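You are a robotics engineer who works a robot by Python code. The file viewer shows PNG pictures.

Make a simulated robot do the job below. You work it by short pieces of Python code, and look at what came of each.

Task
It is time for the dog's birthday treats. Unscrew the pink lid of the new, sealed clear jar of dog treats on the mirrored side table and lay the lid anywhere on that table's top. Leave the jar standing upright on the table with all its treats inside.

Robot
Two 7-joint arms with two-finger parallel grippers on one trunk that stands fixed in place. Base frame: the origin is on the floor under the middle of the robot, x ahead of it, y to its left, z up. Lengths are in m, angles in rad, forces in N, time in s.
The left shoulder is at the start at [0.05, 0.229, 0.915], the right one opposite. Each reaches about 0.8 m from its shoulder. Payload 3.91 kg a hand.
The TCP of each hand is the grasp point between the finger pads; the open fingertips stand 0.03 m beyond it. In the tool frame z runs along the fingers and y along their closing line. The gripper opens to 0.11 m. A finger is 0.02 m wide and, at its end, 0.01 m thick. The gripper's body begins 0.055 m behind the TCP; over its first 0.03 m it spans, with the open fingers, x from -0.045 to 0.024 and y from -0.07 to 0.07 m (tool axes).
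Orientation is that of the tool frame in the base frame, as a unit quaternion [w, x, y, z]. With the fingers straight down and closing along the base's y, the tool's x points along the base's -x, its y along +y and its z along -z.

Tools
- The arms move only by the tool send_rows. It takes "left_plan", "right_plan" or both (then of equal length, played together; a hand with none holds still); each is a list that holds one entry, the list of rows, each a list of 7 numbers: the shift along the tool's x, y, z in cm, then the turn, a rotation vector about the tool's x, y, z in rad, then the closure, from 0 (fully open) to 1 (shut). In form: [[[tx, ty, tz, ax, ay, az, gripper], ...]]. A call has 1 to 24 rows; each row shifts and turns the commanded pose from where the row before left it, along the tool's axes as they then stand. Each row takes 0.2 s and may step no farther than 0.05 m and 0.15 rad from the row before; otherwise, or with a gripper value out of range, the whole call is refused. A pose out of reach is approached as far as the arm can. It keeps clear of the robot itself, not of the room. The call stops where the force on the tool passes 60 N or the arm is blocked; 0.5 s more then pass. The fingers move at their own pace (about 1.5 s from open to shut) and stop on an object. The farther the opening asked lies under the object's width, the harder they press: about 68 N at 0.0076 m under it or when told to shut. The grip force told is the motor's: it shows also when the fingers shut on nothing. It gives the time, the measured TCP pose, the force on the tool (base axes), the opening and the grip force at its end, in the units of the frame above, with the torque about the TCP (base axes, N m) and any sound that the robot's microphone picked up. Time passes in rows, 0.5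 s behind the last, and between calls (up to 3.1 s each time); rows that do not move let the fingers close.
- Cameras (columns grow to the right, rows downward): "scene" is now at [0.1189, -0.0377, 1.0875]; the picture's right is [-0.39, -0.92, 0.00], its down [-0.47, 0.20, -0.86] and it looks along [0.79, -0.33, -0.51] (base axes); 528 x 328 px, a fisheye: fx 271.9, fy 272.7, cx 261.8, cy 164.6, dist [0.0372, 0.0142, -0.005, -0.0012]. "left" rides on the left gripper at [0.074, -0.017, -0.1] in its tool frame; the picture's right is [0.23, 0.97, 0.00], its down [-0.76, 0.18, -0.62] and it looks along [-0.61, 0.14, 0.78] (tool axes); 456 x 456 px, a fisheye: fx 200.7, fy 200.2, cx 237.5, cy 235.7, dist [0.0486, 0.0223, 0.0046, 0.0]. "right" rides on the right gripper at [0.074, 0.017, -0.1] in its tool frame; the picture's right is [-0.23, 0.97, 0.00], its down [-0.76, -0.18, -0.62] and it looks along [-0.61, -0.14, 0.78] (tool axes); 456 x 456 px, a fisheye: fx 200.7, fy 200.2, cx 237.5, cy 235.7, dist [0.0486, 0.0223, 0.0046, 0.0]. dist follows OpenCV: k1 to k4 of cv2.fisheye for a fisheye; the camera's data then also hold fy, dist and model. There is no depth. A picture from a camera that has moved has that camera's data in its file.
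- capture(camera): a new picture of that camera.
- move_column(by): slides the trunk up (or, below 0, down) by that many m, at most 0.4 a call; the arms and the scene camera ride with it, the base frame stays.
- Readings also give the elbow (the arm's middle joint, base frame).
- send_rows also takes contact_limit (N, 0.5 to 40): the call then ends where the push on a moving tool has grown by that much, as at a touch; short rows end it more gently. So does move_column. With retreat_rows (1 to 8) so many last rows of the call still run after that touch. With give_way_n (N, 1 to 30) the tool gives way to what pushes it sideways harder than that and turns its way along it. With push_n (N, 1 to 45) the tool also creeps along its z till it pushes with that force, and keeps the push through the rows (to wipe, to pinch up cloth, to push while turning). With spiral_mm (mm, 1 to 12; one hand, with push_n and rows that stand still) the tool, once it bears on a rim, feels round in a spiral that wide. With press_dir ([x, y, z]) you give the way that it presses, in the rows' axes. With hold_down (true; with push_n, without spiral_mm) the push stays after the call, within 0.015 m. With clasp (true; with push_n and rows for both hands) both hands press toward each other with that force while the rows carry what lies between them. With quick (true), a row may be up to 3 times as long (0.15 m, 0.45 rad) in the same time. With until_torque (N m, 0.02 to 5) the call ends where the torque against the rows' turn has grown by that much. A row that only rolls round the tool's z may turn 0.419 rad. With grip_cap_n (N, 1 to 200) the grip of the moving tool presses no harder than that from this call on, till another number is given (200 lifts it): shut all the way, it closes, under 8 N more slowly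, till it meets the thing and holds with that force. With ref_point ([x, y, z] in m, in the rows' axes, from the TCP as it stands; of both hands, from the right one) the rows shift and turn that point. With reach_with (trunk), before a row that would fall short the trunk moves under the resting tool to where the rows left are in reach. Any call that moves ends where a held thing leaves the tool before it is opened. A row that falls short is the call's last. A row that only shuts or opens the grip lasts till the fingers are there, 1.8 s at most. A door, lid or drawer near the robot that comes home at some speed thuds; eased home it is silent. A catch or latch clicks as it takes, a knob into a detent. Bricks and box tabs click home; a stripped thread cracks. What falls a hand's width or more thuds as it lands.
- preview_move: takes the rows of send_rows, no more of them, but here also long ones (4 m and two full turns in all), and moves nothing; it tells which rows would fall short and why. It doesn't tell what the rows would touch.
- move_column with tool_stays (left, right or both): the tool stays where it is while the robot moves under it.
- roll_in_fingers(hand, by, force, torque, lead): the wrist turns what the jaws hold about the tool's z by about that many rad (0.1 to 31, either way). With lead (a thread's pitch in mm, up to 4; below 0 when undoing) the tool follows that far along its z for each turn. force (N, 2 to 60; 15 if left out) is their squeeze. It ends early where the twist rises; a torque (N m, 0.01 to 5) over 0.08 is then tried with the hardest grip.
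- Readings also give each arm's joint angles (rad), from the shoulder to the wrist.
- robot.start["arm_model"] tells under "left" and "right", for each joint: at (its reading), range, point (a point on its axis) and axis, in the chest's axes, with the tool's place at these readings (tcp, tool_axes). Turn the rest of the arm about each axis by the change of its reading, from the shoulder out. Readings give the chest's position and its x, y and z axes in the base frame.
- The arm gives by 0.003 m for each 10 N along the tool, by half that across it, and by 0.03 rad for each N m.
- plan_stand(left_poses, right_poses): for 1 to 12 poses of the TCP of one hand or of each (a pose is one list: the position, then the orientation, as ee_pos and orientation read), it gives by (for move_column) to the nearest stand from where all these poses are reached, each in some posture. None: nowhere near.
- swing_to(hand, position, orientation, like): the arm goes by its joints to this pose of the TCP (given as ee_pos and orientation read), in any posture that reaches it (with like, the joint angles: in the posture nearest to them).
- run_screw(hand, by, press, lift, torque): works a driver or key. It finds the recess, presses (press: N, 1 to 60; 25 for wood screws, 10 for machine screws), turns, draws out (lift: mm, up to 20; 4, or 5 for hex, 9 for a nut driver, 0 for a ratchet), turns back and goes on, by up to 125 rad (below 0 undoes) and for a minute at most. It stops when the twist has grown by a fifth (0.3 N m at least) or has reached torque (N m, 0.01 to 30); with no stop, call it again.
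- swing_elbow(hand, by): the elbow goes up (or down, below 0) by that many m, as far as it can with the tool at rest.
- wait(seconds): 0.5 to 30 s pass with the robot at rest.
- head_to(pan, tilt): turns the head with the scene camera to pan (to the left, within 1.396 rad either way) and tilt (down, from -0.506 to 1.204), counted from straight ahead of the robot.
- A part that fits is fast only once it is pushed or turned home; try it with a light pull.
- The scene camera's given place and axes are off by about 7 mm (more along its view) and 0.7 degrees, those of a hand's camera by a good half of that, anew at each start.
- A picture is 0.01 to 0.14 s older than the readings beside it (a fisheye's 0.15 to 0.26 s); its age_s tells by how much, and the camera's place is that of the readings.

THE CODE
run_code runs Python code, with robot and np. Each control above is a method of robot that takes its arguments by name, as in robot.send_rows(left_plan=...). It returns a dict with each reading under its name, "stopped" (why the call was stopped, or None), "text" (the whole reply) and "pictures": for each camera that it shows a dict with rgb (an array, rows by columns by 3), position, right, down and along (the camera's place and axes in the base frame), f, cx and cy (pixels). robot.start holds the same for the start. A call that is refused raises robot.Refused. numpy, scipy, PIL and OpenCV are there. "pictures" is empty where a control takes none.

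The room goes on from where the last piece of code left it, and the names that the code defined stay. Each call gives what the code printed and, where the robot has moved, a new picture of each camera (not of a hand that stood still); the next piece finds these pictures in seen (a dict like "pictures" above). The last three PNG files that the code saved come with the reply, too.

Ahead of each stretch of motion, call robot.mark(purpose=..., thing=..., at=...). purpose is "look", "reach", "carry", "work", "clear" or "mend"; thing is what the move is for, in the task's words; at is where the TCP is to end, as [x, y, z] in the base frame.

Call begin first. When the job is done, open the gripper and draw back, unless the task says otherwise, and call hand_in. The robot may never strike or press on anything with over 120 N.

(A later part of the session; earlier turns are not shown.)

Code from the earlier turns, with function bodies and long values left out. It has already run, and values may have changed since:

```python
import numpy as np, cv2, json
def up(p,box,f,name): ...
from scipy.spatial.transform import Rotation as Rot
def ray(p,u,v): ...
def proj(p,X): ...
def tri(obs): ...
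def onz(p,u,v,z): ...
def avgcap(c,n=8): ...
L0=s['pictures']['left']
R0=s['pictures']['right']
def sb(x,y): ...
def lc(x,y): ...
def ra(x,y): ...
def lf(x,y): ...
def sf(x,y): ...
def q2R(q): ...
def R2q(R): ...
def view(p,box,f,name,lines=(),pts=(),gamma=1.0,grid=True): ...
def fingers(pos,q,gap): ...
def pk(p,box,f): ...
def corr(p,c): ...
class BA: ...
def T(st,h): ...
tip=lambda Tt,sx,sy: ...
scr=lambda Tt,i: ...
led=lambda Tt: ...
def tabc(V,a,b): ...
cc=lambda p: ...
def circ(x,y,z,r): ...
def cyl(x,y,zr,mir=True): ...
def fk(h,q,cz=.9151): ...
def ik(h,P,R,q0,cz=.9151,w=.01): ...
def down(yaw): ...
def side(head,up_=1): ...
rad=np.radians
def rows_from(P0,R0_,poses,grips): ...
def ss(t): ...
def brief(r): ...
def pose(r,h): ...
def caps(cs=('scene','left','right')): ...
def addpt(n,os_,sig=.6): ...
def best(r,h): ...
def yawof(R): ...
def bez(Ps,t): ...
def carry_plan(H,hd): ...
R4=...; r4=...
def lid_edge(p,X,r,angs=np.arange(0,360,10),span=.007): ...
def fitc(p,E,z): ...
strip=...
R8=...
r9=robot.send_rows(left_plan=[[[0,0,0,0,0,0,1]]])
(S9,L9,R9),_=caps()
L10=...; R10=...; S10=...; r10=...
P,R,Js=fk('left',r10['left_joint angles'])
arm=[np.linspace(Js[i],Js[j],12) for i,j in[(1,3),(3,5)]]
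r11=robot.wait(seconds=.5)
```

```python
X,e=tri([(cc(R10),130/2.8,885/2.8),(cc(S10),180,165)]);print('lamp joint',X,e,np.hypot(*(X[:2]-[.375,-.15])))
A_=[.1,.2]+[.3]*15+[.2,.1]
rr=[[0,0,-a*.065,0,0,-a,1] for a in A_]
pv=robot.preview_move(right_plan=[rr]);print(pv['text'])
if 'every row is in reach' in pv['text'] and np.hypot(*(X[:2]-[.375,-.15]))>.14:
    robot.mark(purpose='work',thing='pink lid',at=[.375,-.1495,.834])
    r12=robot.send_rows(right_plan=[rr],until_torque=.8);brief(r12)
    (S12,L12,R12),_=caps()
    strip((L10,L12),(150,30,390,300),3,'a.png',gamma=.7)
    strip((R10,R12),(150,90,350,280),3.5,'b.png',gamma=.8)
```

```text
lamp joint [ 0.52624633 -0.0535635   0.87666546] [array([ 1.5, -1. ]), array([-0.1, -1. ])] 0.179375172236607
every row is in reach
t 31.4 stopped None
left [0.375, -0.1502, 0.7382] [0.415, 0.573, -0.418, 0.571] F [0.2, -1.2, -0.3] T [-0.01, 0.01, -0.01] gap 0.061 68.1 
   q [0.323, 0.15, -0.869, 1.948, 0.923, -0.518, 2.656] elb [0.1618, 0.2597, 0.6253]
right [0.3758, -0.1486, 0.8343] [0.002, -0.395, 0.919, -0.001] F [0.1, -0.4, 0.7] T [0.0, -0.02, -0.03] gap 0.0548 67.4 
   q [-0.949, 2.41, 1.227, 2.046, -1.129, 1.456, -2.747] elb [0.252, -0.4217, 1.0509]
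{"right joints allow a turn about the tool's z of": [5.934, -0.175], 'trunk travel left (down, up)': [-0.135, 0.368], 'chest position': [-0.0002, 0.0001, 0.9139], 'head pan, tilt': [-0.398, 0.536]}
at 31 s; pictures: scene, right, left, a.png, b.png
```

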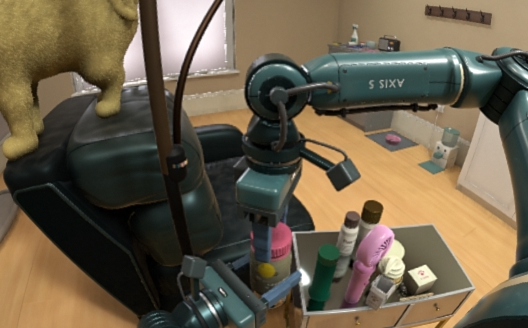

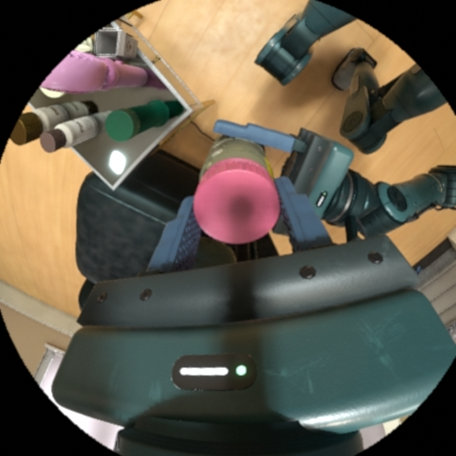

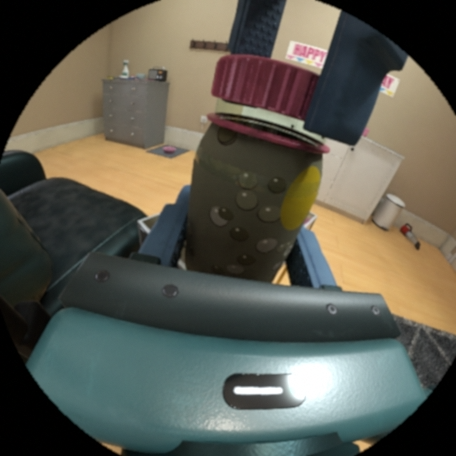

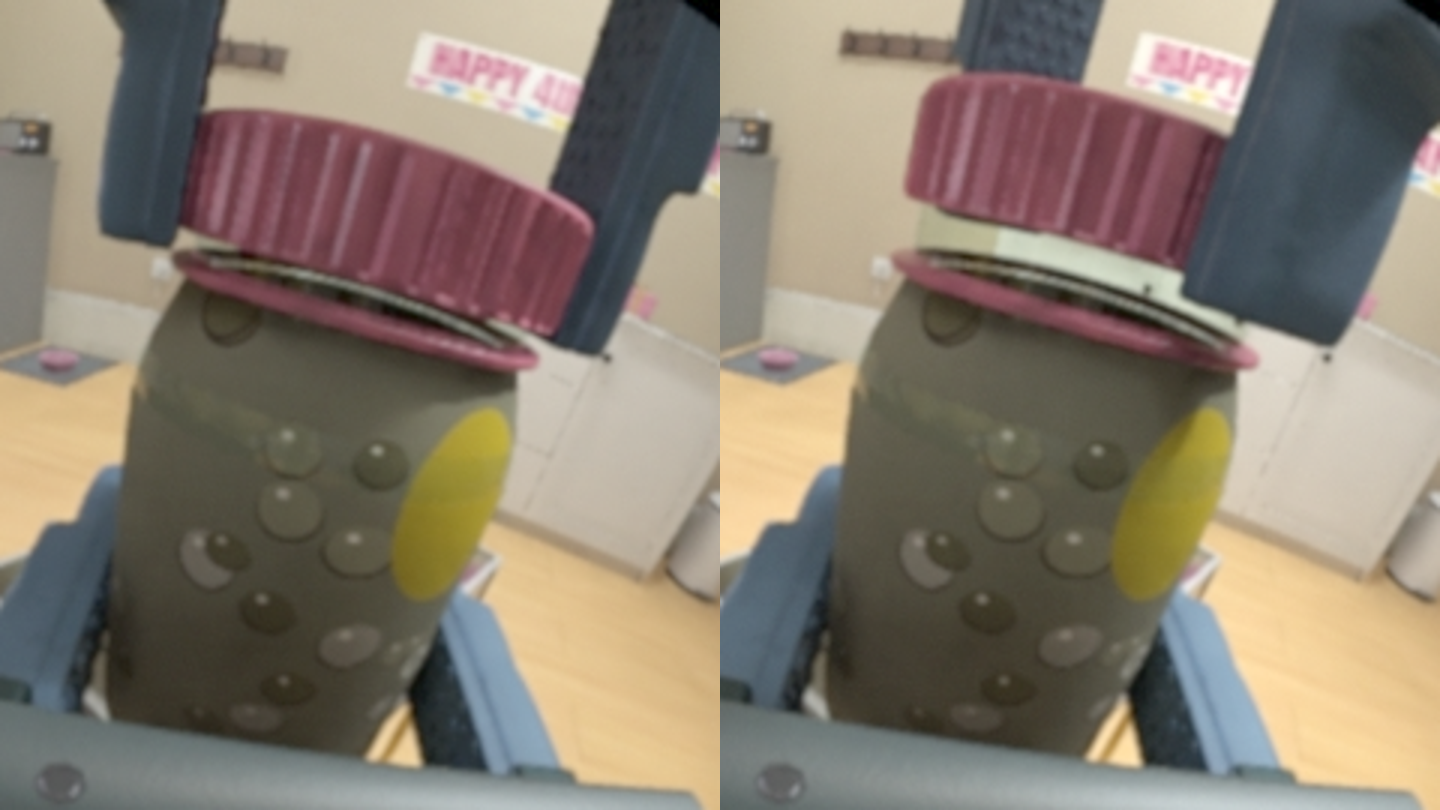

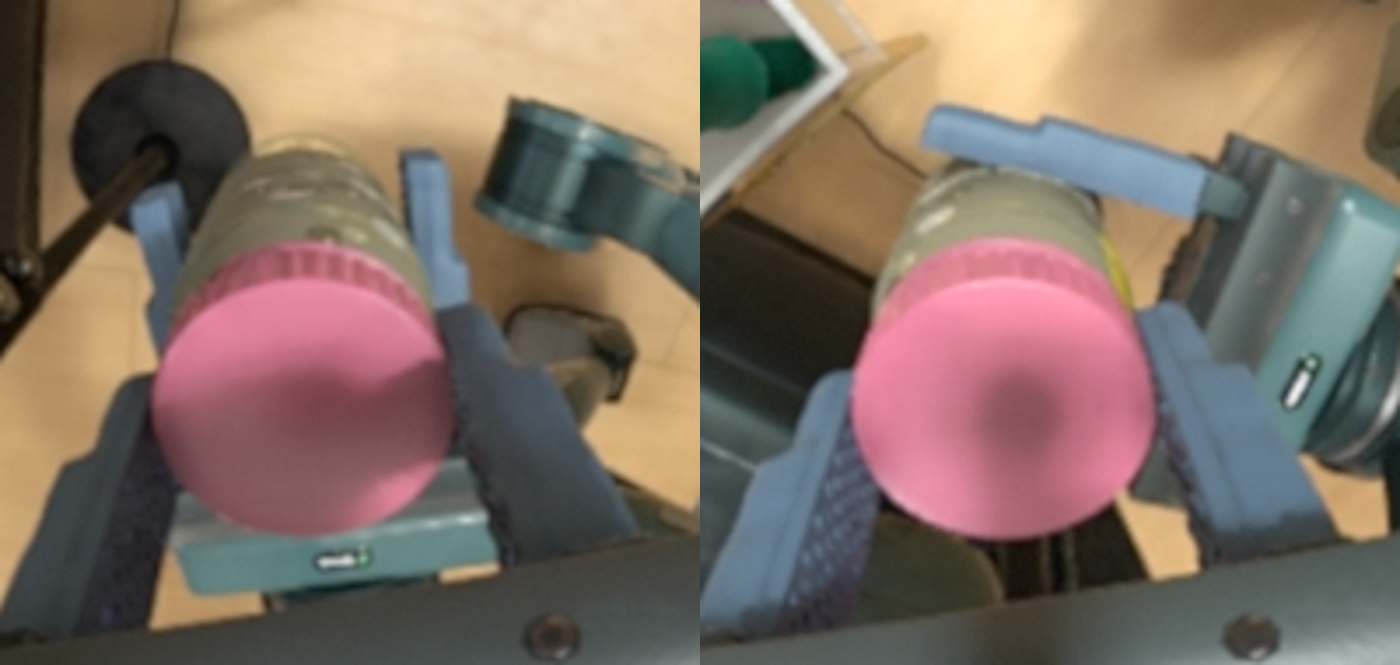

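```python
robot.mark(purpose='work',thing='pink lid',at=[.376,-.149,.859])
r13=robot.send_rows(right_plan=[[[0,0,-d,0,0,0,1] for d in(.15,.25,.3,.4,.5,.5,.4)]],contact_limit=5);brief(r13)
(S13,L13,R13),_=caps()
view(cc(L13),(100,0,400,300),4,'a.png',gamma=.7)
view(cc(R13),(0,0,456,300),3,'b.png',gamma=.8)
view(cc(S13),(200,150,490,328),4.6,'c.png',[circ(.40,-.69,.51,.029)],gamma=.8)
```

```text
t 33.3 stopped None
left [0.375, -0.1502, 0.7379] [0.415, 0.572, -0.418, 0.57] F [0.7, -0.1, 0.2] T [-0.04, -0.03, 0.04] gap 0.061 67.6 
   q [0.323, 0.152, -0.869, 1.948, 0.923, -0.518, 2.656] elb [0.16, 0.2612, 0.6264]
right [0.3753, -0.1491, 0.8585] [0.0, -0.396, 0.918, -0.002] F [-0.6, 0.7, 0.1] T [0.03, 0.0, -0.01] gap 0.0548 67.6 
   q [-0.906, 2.416, 1.25, 2.014, -1.075, 1.501, -2.766] elb [0.2451, -0.4227, 1.061]
{"right joints allow a turn about the tool's z of": [5.934, -0.175], 'trunk travel left (down, up)': [-0.135, 0.368], 'chest position': [-0.0002, 0.0001, 0.9139], 'head pan, tilt': [-0.398, 0.536]}
at 33 s; pictures: scene, right, left, a.png, b.png, c.png
```

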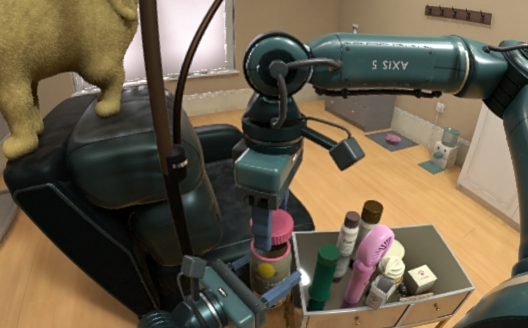

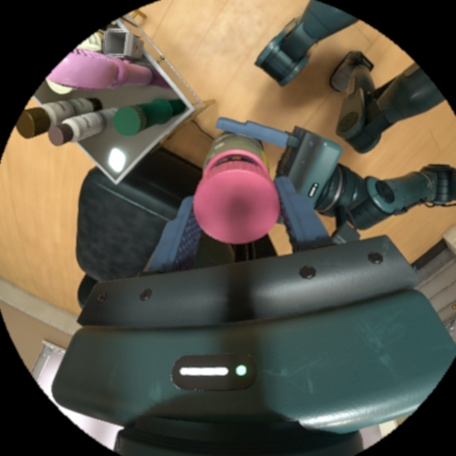

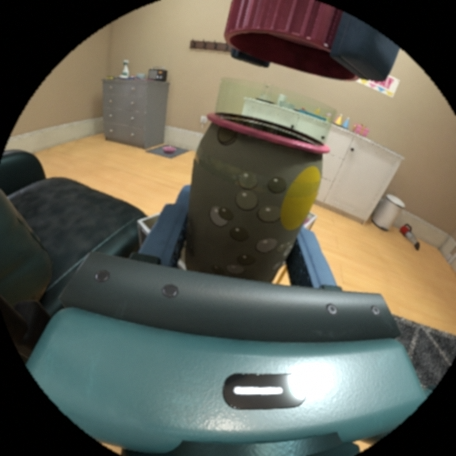

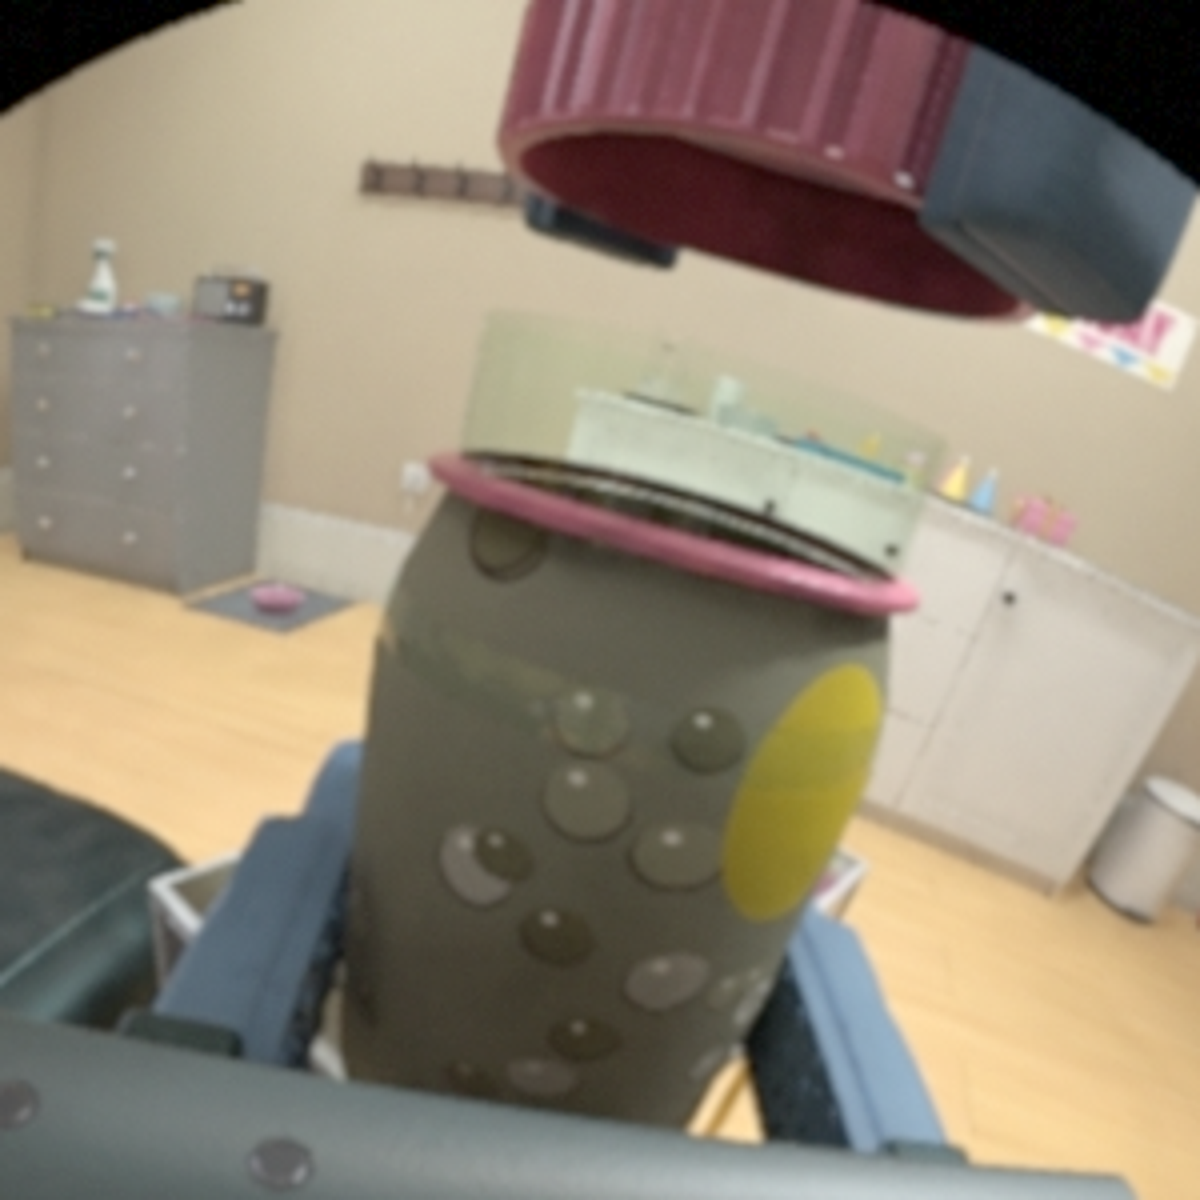

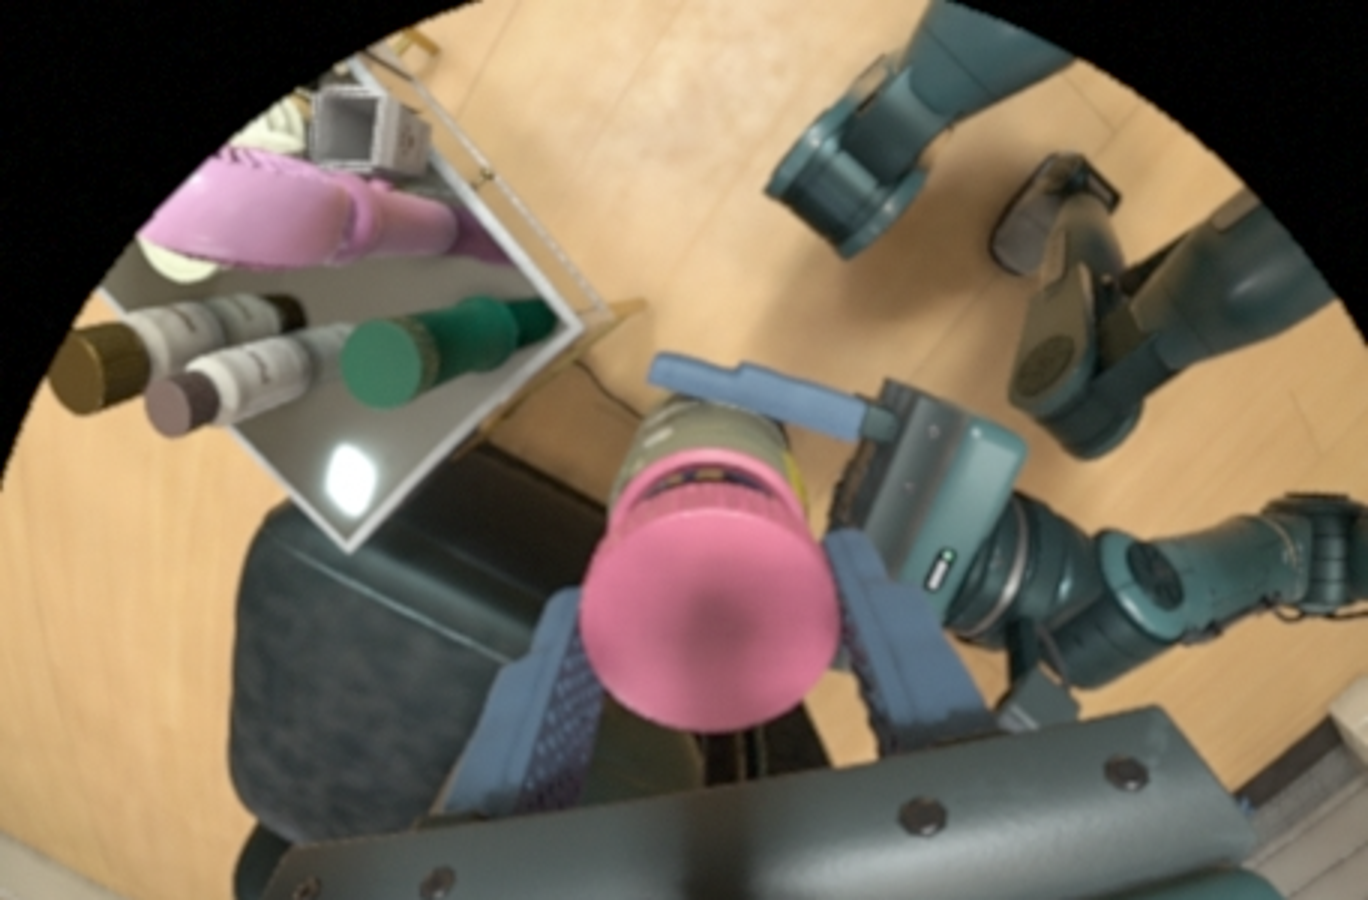

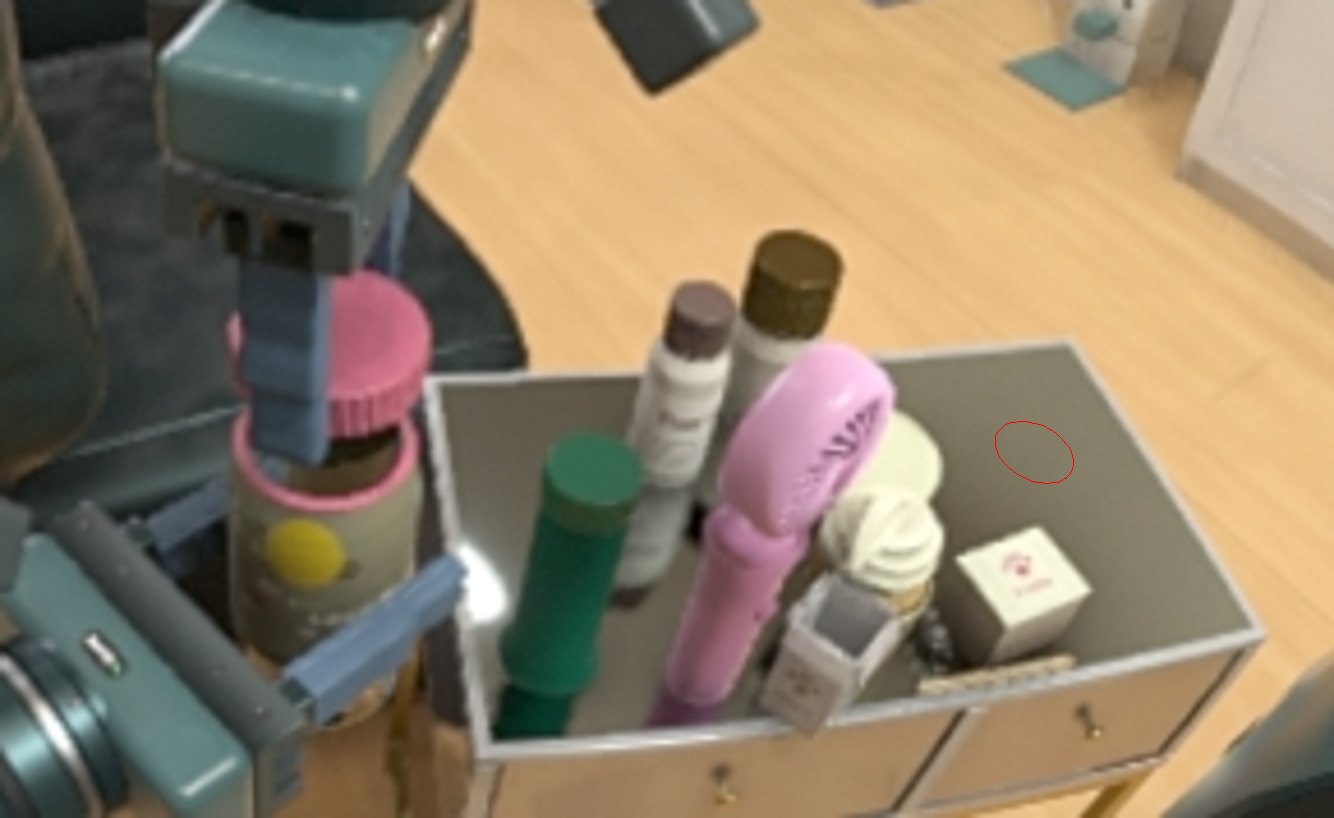

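```python
Pr,Rr=pose(r13,'right');y0=yawof(Rr);D_=np.array([.348,-.677]);y1=rad(-112);n=24
w=np.r_[.5,np.ones(18),.7,.3,0,0,0];ys=y0+(y1-y0)*np.cumsum(w)/w.sum();pr=[]
for i in range(n):
    t=(i+1)/n;p=np.r_[Pr[:2]+(D_-Pr[:2])*ss(t/.8),Pr[2]+(.56-Pr[2])*ss((t-.4)/.6)];pr.append((p,down(ys[i])))
print(np.degrees(y0),np.round([p for p,_ in pr],3)[7:])
rr=rows_from(Pr,down(y0),pr,1)
pv=robot.preview_move(right_plan=[rr]);print(pv['text'])
rr2=[list(r) for r in rr];rr2[-1][2]+=2.5
pv2=robot.preview_move(right_plan=[rr2]);print(pv2['text'])
if 'every row is in reach' in pv['text'] and 'every row is in reach' in pv2['text']:
    robot.mark(purpose='carry',thing='pink lid',at=[.348,-.677,.54])
    r14=robot.send_rows(right_plan=[rr]);brief(r14)
    (S14,L14,R14),_=caps()
    view(cc(R14),(40,20,430,300),3.4,'a.png',gamma=.8)
    view(cc(S14),(200,150,490,328),4.6,'b.png',gamma=.8)
```

```text
46.667915771511986 [[ 0.365 -0.348  0.858]
 [ 0.363 -0.388  0.858]
 [ 0.361 -0.43   0.858]
 [ 0.359 -0.47   0.851]
 [ 0.357 -0.51   0.836]
 [ 0.355 -0.547  0.816]
 [ 0.353 -0.582  0.792]
 [ 0.351 -0.612  0.764]
 [ 0.35  -0.638  0.734]
 [ 0.349 -0.658  0.703]
 [ 0.348 -0.671  0.672]
 [ 0.348 -0.677  0.643]
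 [ 0.348 -0.677  0.616]
 [ 0.348 -0.677  0.593]
 [ 0.348 -0.677  0.576]
 [ 0.348 -0.677  0.564]
 [ 0.348 -0.677  0.56 ]]
right hand would fall short: row 23 (row 23: joint 1 at its end (1 is at the shoulder); short by 0.009 m and 0.0 rad; another posture of the arm reaches the last pose; with reach_with the robot looks for a place from which the rows are in reach)
right hand would fall short: row 23, 24 (row 23: joint 1 at its end (1 is at the shoulder); short by 0.009 m and 0.0 rad; another posture of the arm reaches the last pose; with reach_with the robot looks for a place from which the rows are in reach)
at 33 s; pictures: scene
```

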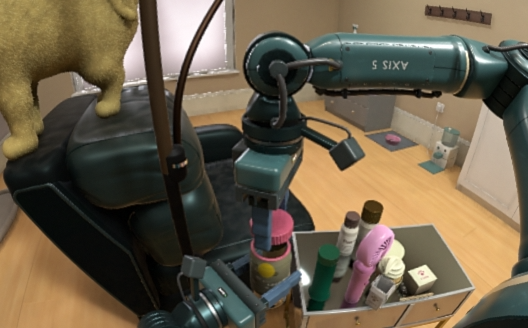

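```python
D_=np.array([.345,-.677]);n=21
w=np.r_[.5,np.ones(18),.7,.3];ys=y0+(y1-y0)*np.cumsum(w)/w.sum();pr=[]
for i in range(n):
    t=(i+1)/n;p=np.r_[Pr[:2]+(D_-Pr[:2])*ss(t/.9),Pr[2]+(.65-Pr[2])*ss((t-.45)/.55)];pr.append((p,down(ys[i])))
rr=rows_from(Pr,down(y0),pr,1)
pv=robot.preview_move(right_plan=[rr+[[0,0,2.5,0,0,0,1]]]);print(pv['text'])
if 'every row is in reach' in pv['text']:
    robot.mark(purpose='carry',thing='pink lid',at=[.345,-.677,.54])
    r14=robot.send_rows(right_plan=[rr]);brief(r14)
    if r14['stopped'] is None and r14['right_finger_gap']>.05 and 'leant' not in r14['text']:
        r15=robot.move_column(by=-.09);brief(r15)
    (S15,L15,R15),_=caps()
    view(cc(R15),(40,20,430,300),3.4,'a.png',gamma=.8)
    view(cc(S15),(200,150,510,328),4.4,'b.png',gamma=.8)
```

```text
every row is in reach
t 37.8 stopped None
left [0.3751, -0.1502, 0.7379] [0.413, 0.574, -0.417, 0.571] F [0.2, 0.1, -0.6] T [0.01, -0.02, 0.0] gap 0.061 67.7 
   q [0.323, 0.152, -0.869, 1.946, 0.925, -0.518, 2.655] elb [0.1582, 0.2612, 0.627]
right [0.3457, -0.6776, 0.6512] [0.004, 0.829, 0.56, 0.0] F [0.5, 0.0, 0.4] T [-0.03, 0.02, 0.0] gap 0.0548 67.5 
   q [-0.894, 1.667, 0.524, 1.105, -1.346, 1.262, -1.623] elb [0.0912, -0.5366, 0.9253]
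{"right joints allow a turn about the tool's z of": [4.712, -1.396], 'trunk travel left (down, up)': [-0.135, 0.368], 'chest position': [-0.0001, 0.0001, 0.9143], 'head pan, tilt': [-0.398, 0.536]}
t 38.8 stopped None
left [0.375, -0.1504, 0.7102] [0.414, 0.573, -0.418, 0.57] F [0.6, 0.5, 0.1] T [-0.04, 0.02, -0.01] gap 0.061 67.5 
   q [0.321, 0.15, -0.867, 1.946, 0.927, -0.518, 2.649] elb [0.1584, 0.2593, 0.5963]
right [0.3459, -0.6761, 0.6233] [0.004, 0.828, 0.561, 0.0] F [0.2, 0.1, -0.5] T [0.01, -0.01, -0.05] gap 0.0548 67.8 
   q [-0.84, 1.676, 0.45, 1.107, -1.326, 1.25, -1.628] elb [0.0946, -0.5378, 0.8999]
{'left hand out of reach, approached as far as the arm can': "row 1 (row 1: the arm would meet the robot's body; short by 0.062 m and 0.0 rad)", 'trunk travel left (down, up)': [-0.107, 0.396], 'chest position': [-0.0003, -0.0003, 0.8869], 'head pan, tilt': [-0.398, 0.536]}
at 39 s; pictures: scene, right, left, a.png, b.png
```

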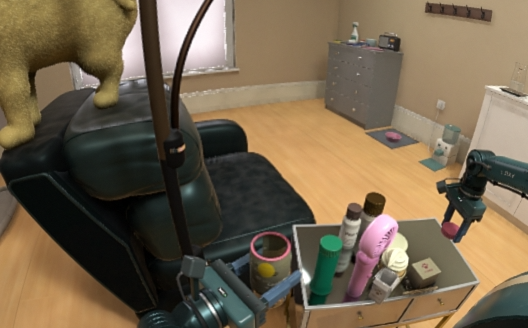

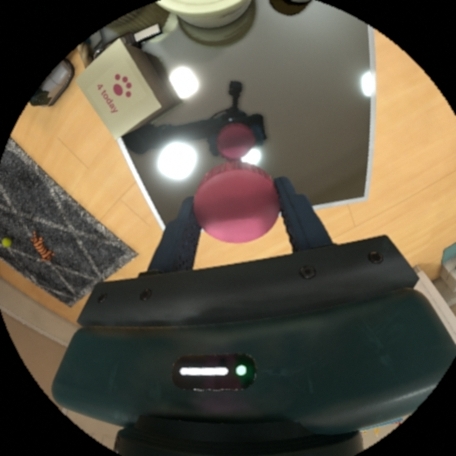

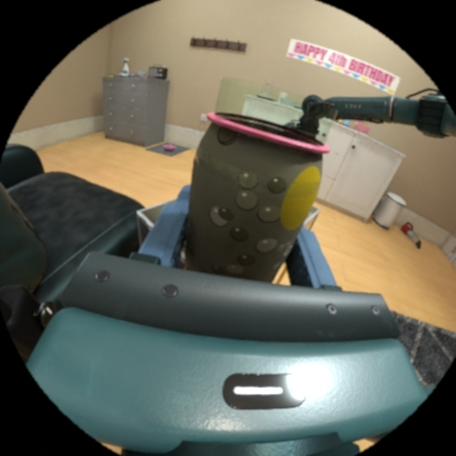

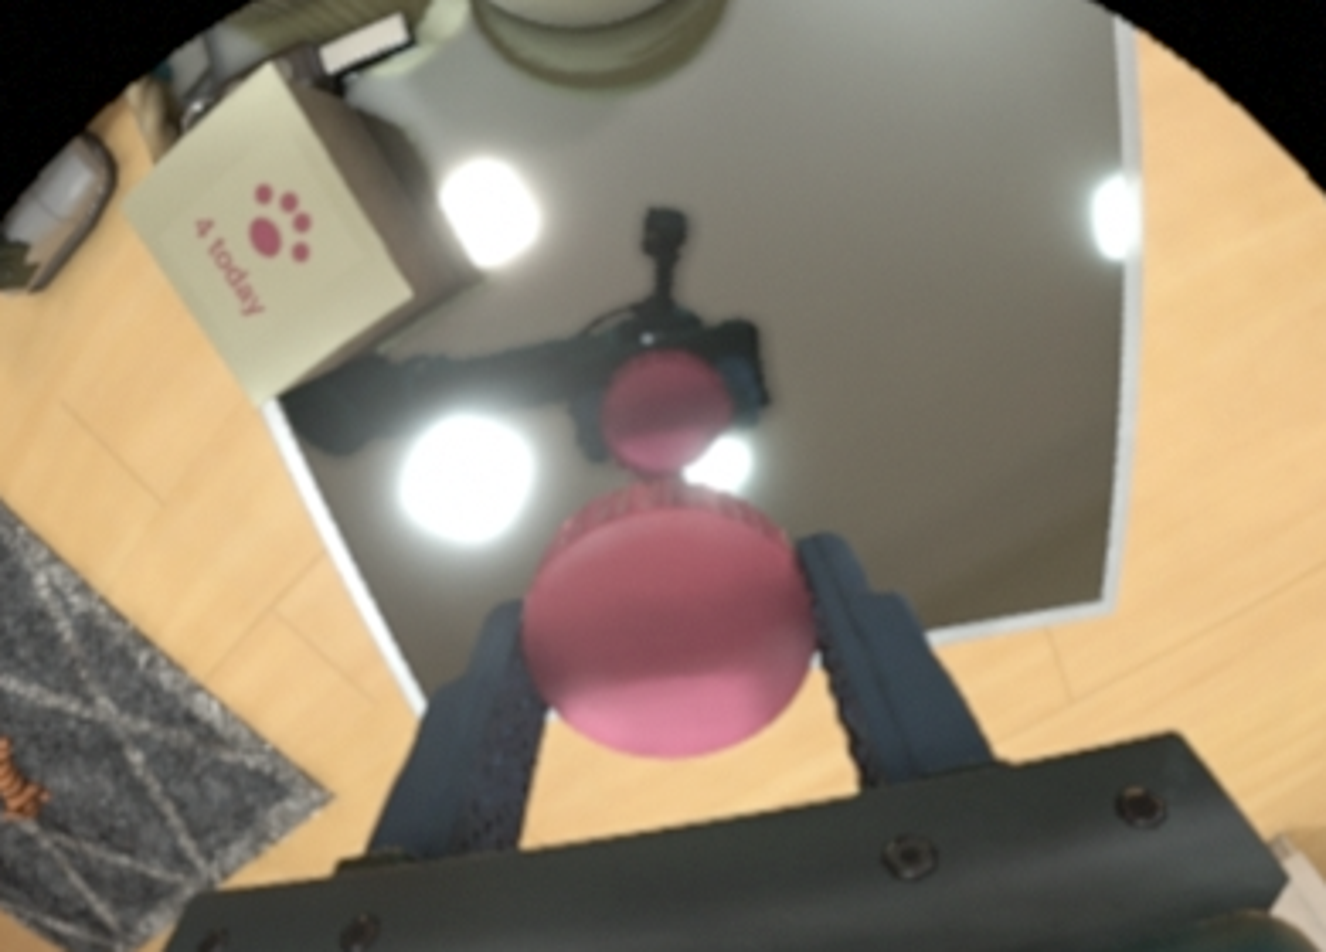

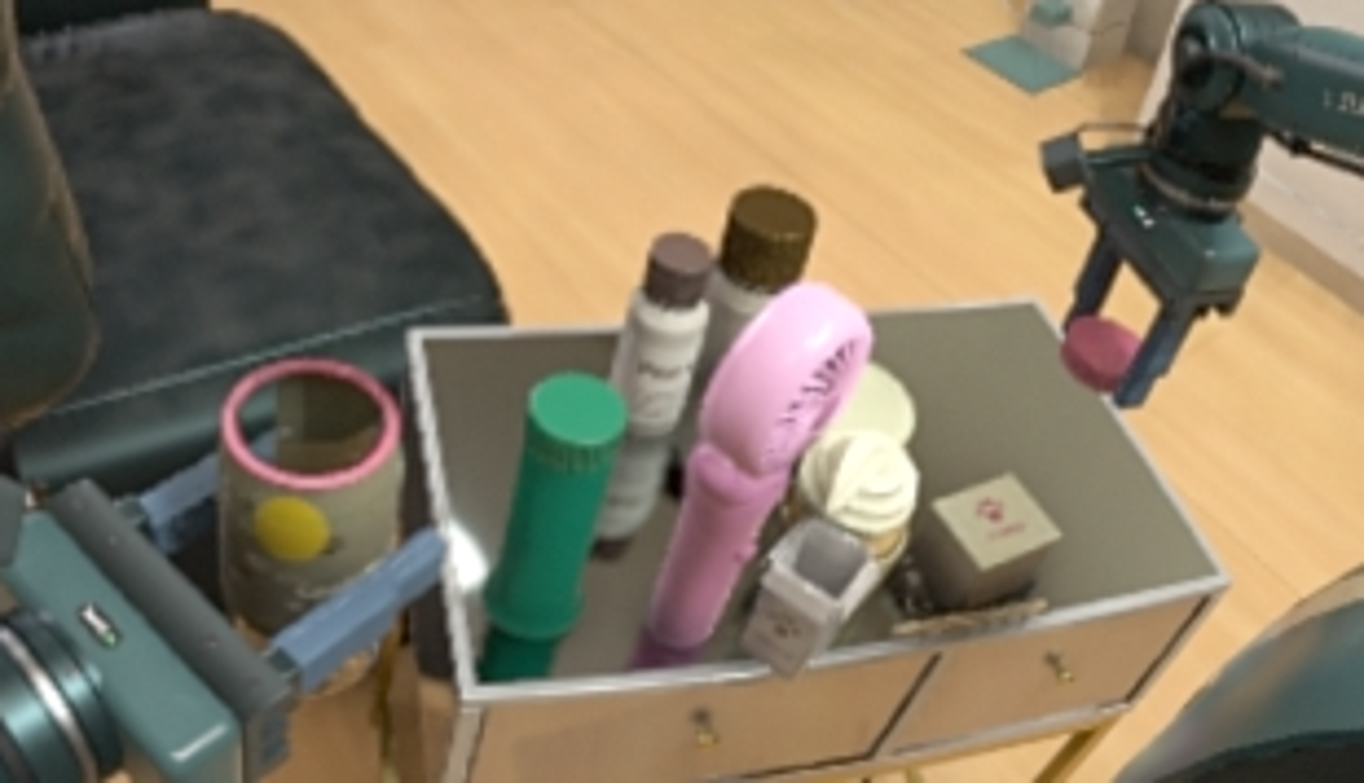

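```python
print(robot.preview_move(right_plan=[[[0,0,1,0,0,0,1]]*12])['text'])
# mirror height from the lid's reflection
Pr,Rr=pose(r15,'right');d=ray(cc(R15),40+668/3.4-.5,20+410/3.4-.5);o=cc(R15)['position']
k=((Pr[:2]-o[:2])@d[:2])/(d[:2]@d[:2]);Xm=o+k*d;print(Xm,(Xm[2]+Pr[2]-.027)/2)
```

```text
right hand would fall short: row 9, 10, 11, 12 (row 9: joint 1 at its end (1 is at the shoulder); short by 0.012 m and 0.0 rad; another posture of the arm reaches the last pose; with reach_with the robot looks for a place from which the rows are in reach)
[ 0.34614114 -0.67626729  0.41193825] 0.5041191229861366
at 39 s; pictures: scene
```

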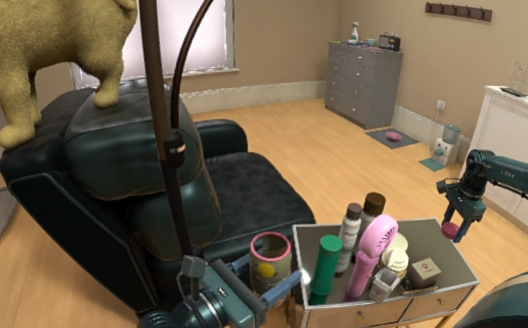

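```python
Pr,Rr=pose(r15,'right');D_=np.array([.32,-.662]);n=7
pr=[(np.r_[Pr[:2]+(D_-Pr[:2])*ss(t/.8),Pr[2]+(.552-Pr[2])*ss(t)],down(y1)) for t in np.arange(1,n+1)/n]
rr=rows_from(Pr,down(y1),pr,1)
pv=robot.preview_move(right_plan=[rr+[[0,0,.2,0,0,0,1]]*13]);print(pv['text'])
if 'every row is in reach' in pv['text']:
    robot.mark(purpose='carry',thing='pink lid',at=[.32,-.662,.54])
    r16=robot.send_rows(right_plan=[rr]);brief(r16)
    if r16['stopped'] is None:
        r17=robot.send_rows(right_plan=[[[0,0,.2,0,0,0,1]]*12],contact_limit=2.5);brief(r17)
    (S17,L17,R17),_=caps()
    view(cc(R17),(40,20,430,300),3.4,'a.png',gamma=.8)
    view(cc(S17),(380,180,510,328),7,'b.png',gamma=.8)
```

```text
every row is in reach
t 40.7 stopped None
left [0.3755, -0.1503, 0.709] [0.415, 0.573, -0.417, 0.571] F [-0.3, -0.3, -0.5] T [0.0, 0.0, 0.02] gap 0.061 67.4 
   q [0.321, 0.15, -0.869, 1.944, 0.93, -0.517, 2.646] elb [0.1602, 0.2615, 0.5982]
right [0.3207, -0.662, 0.552] [0.004, 0.83, 0.558, 0.0] F [-0.8, 0.2, -0.1] T [0.02, -0.01, 0.02] gap 0.0548 67.6 
   q [-0.922, 1.682, 0.271, 1.176, -1.218, 1.002, -1.613] elb [0.0957, -0.5372, 0.8965]
{"right joints allow a turn about the tool's z of": [5.411, -1.396], 'trunk travel left (down, up)': [-0.107, 0.396], 'chest position': [-0.0003, -0.0003, 0.8873], 'head pan, tilt': [-0.398, 0.536]}
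t 42.9 stopped stopped in row 8 (right hand): the force on the tool changed by as much as was asked; the commanded pose now lies on the row's line, as far along as the tool got
left [0.3756, -0.1501, 0.7088] [0.414, 0.573, -0.418, 0.57] F [0.0, 0.6, 0.7] T [-0.01, 0.0, 0.02] gap 0.061 68.2 
   q [0.321, 0.15, -0.867, 1.946, 0.927, -0.52, 2.649] elb [0.1595, 0.2596, 0.5987]
right [0.3199, -0.663, 0.5404] [0.003, 0.83, 0.558, 0.0] F [0.5, 1.0, 0.6] T [0.01, 0.0, -0.01] gap 0.0548 67.8 
   q [-0.979, 1.744, 0.209, 1.154, -1.093, 0.925, -1.656] elb [0.1081, -0.5362, 0.9017]
{"right joints allow a turn about the tool's z of": [5.236, -1.396], 'trunk travel left (down, up)': [-0.107, 0.396], 'chest position': [0.0004, 0.0004, 0.8877], 'head pan, tilt': [-0.398, 0.536], 'stopped in row 8 (right hand)': "the force on the tool changed by as much as was asked; the commanded pose now lies on the row's line, as far along as the tool got"}
at 43 s; pictures: scene, right, left, a.png, b.png
```

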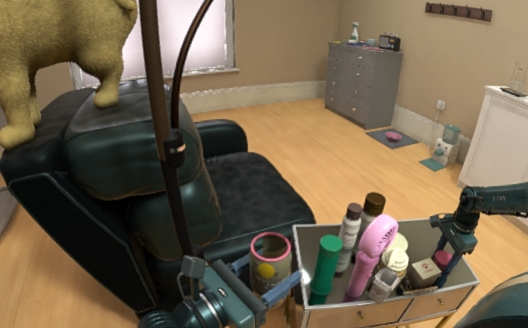

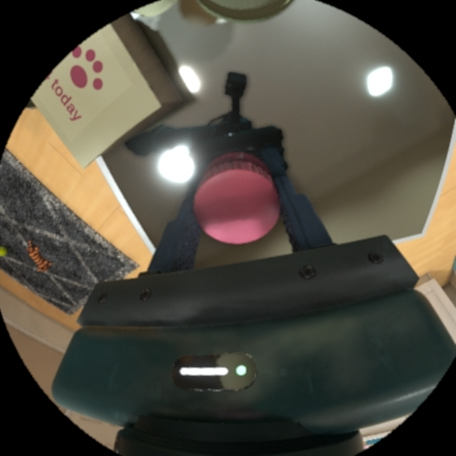

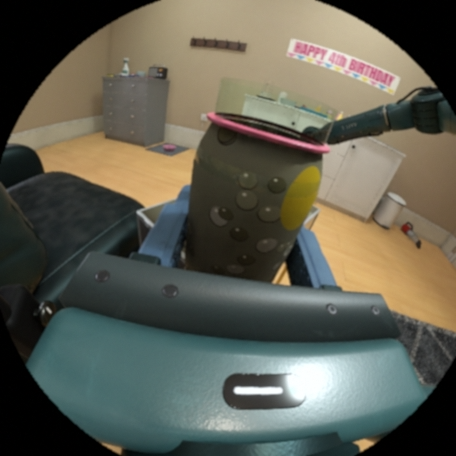

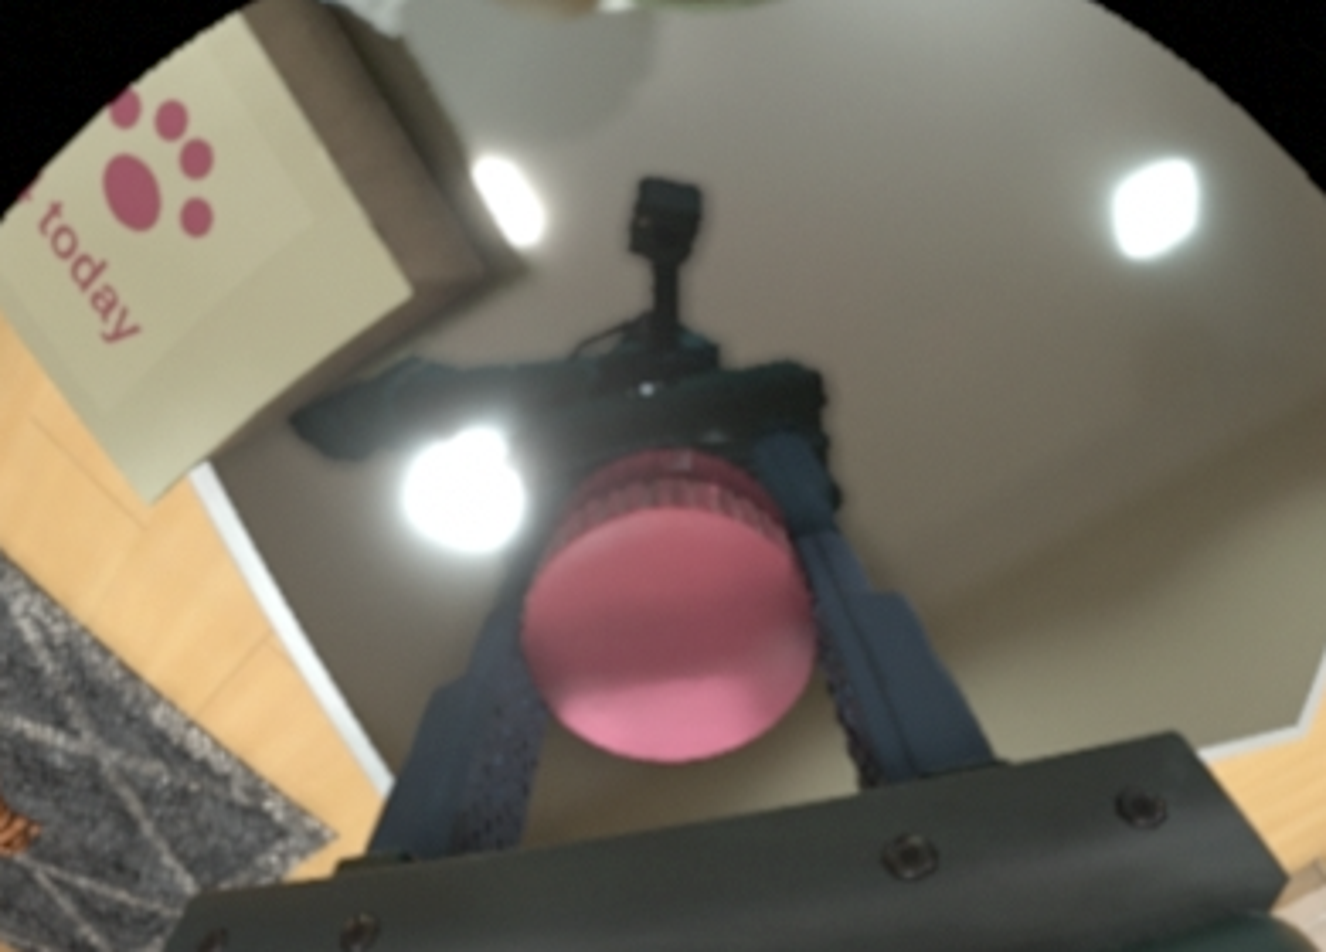

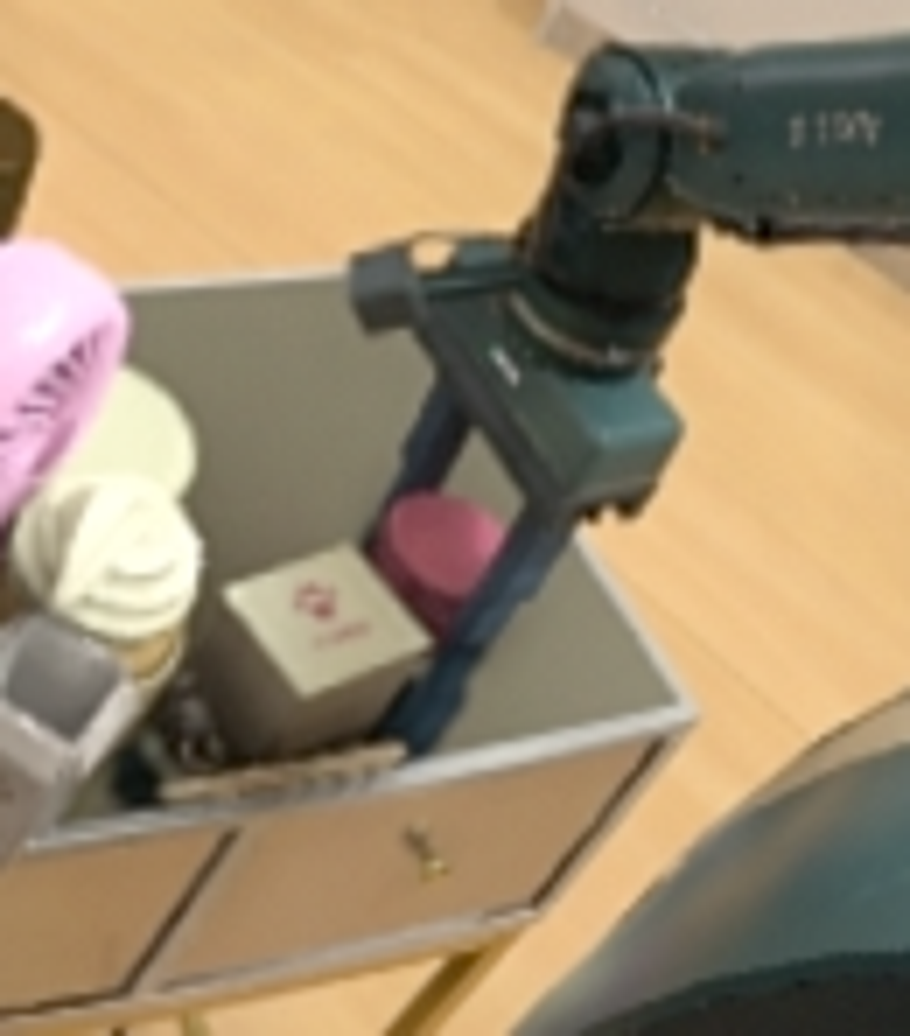

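```python
Pr,Rr=pose(r17,'right');Pl,Rl=pose(r17,'left');y0=yawof(Rr);y2=rad(-100)
H2=np.array([.375,-.14,.745]);G2=H2+[0,0,.052];n=24;pr=[];pl=[]
for t in np.arange(1,n+1)/n:
    xy=bez([Pr[:2],[.34,-.50],G2[:2]-[.025,.16],G2[:2]],ss((t-.17)/.83));z=Pr[2]+(.83-Pr[2])*ss(t/.45)+(G2[2]-.83)*ss((t-.65)/.35)
    pr.append((np.r_[xy,z],down(y0+(y2-y0)*ss((t-.15)/.6))))
    u=ss((t-.1)/.55);pl.append((Pl+(H2-Pl)*u,Rot.from_euler('z',rad(-8)*u).as_matrix()@Rl))
print(np.round([np.r_[p,R.T@(H2-p)] for p,R in pr],3)[[5,7,9,11,13,15,17,18,19,20,21,22,23]])
rr=rows_from(Pr,down(y0),pr,[.2]*4+[.05]*20);lr=rows_from(Pl,Rl,pl,1)
pv=robot.preview_move(left_plan=[lr],right_plan=[rr]);print(pv['text'])
if 'every row is in reach' in pv['text']:
    robot.mark(purpose='clear',thing='pink lid',at=[.32,-.663,.54])
    r18=robot.send_rows(right_plan=[[[0,0,0,0,0,0,.25]]]);print(r18['right_finger_gap'],r18['stopped'])
    robot.mark(purpose='reach',thing='open jar of dog treats',at=[float(v) for v in G2])
    r19=robot.send_rows(left_plan=[lr],right_plan=[rr]);brief(r19);print(best(r19,'right'),best(r19,'left'))
    (S19,L19,R19),_=caps()
    x,y,_=r19['right_ee_pos'];zb=r19['left_ee_pos'][2]-.068
    Ls=cyl(x,y,[(zb+.129,.0285),(zb+.146,.026)],False)
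    view(cc(R19),(80,80,400,320),4,'a.png',Ls,gamma=.8)
    view(cc(L19),(60,0,440,320),3.3,'b.png',Ls,gamma=.8)
    view(cc(S19),(150,120,500,328),3.8,'c.png',Ls,gamma=.8)
```

```text
[[ 0.321 -0.65   0.709  0.495 -0.135 -0.036]
 [ 0.326 -0.613  0.782  0.462 -0.111  0.037]
 [ 0.332 -0.555  0.825  0.409 -0.08   0.08 ]
 [ 0.338 -0.482  0.83   0.341 -0.051  0.085]
 [ 0.345 -0.402  0.83   0.262 -0.027  0.085]
 [ 0.353 -0.322  0.83   0.183 -0.012  0.085]
 [ 0.361 -0.249  0.823  0.11  -0.005  0.078]
 [ 0.364 -0.218  0.818  0.079 -0.003  0.073]
 [ 0.368 -0.192  0.812  0.052 -0.002  0.067]
 [ 0.371 -0.17   0.807  0.03  -0.001  0.062]
 [ 0.373 -0.154  0.802  0.014 -0.     0.057]
 [ 0.374 -0.144  0.798  0.004 -0.     0.053]
 [ 0.375 -0.14   0.797  0.     0.     0.052]]
every row is in reach
0.0828 None
t 49.2 stopped None
left [0.3761, -0.1406, 0.7465] [0.453, 0.544, -0.455, 0.54] F [-0.4, 0.2, -1.4] T [0.01, -0.03, 0.0] gap 0.061 68.1 
   q [0.469, 0.208, -0.866, 1.967, 1.178, -0.597, 2.606] elb [0.2013, 0.2787, 0.6176]
right [0.3734, -0.1392, 0.7979] [0.002, 0.766, 0.643, 0.001] F [-0.1, 0.4, -1.1] T [0.01, -0.01, 0.0] gap 0.1046 0.0 
   q [-0.897, 2.461, 1.143, 2.054, -1.105, 1.375, -0.183] elb [0.2493, -0.4101, 1.0351]
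{"left joints allow a turn about the tool's z of": [6.283, -0.349], "right joints allow a turn about the tool's z of": [3.316, -2.793], 'trunk travel left (down, up)': [-0.107, 0.396], 'chest position': [0.0004, 0.0004, 0.8875], 'head pan, tilt': [-0.398, 0.536]}
(array([ 0.3734, -0.1392,  0.7979]), array([ 0.37344037, -0.13954379,  0.79857085])) (array([ 0.3761, -0.1406,  0.7465]), array([ 0.37477644, -0.141067  ,  0.74714462]))
at 49 s; pictures: scene, right, left, a.png, b.png, c.png
```

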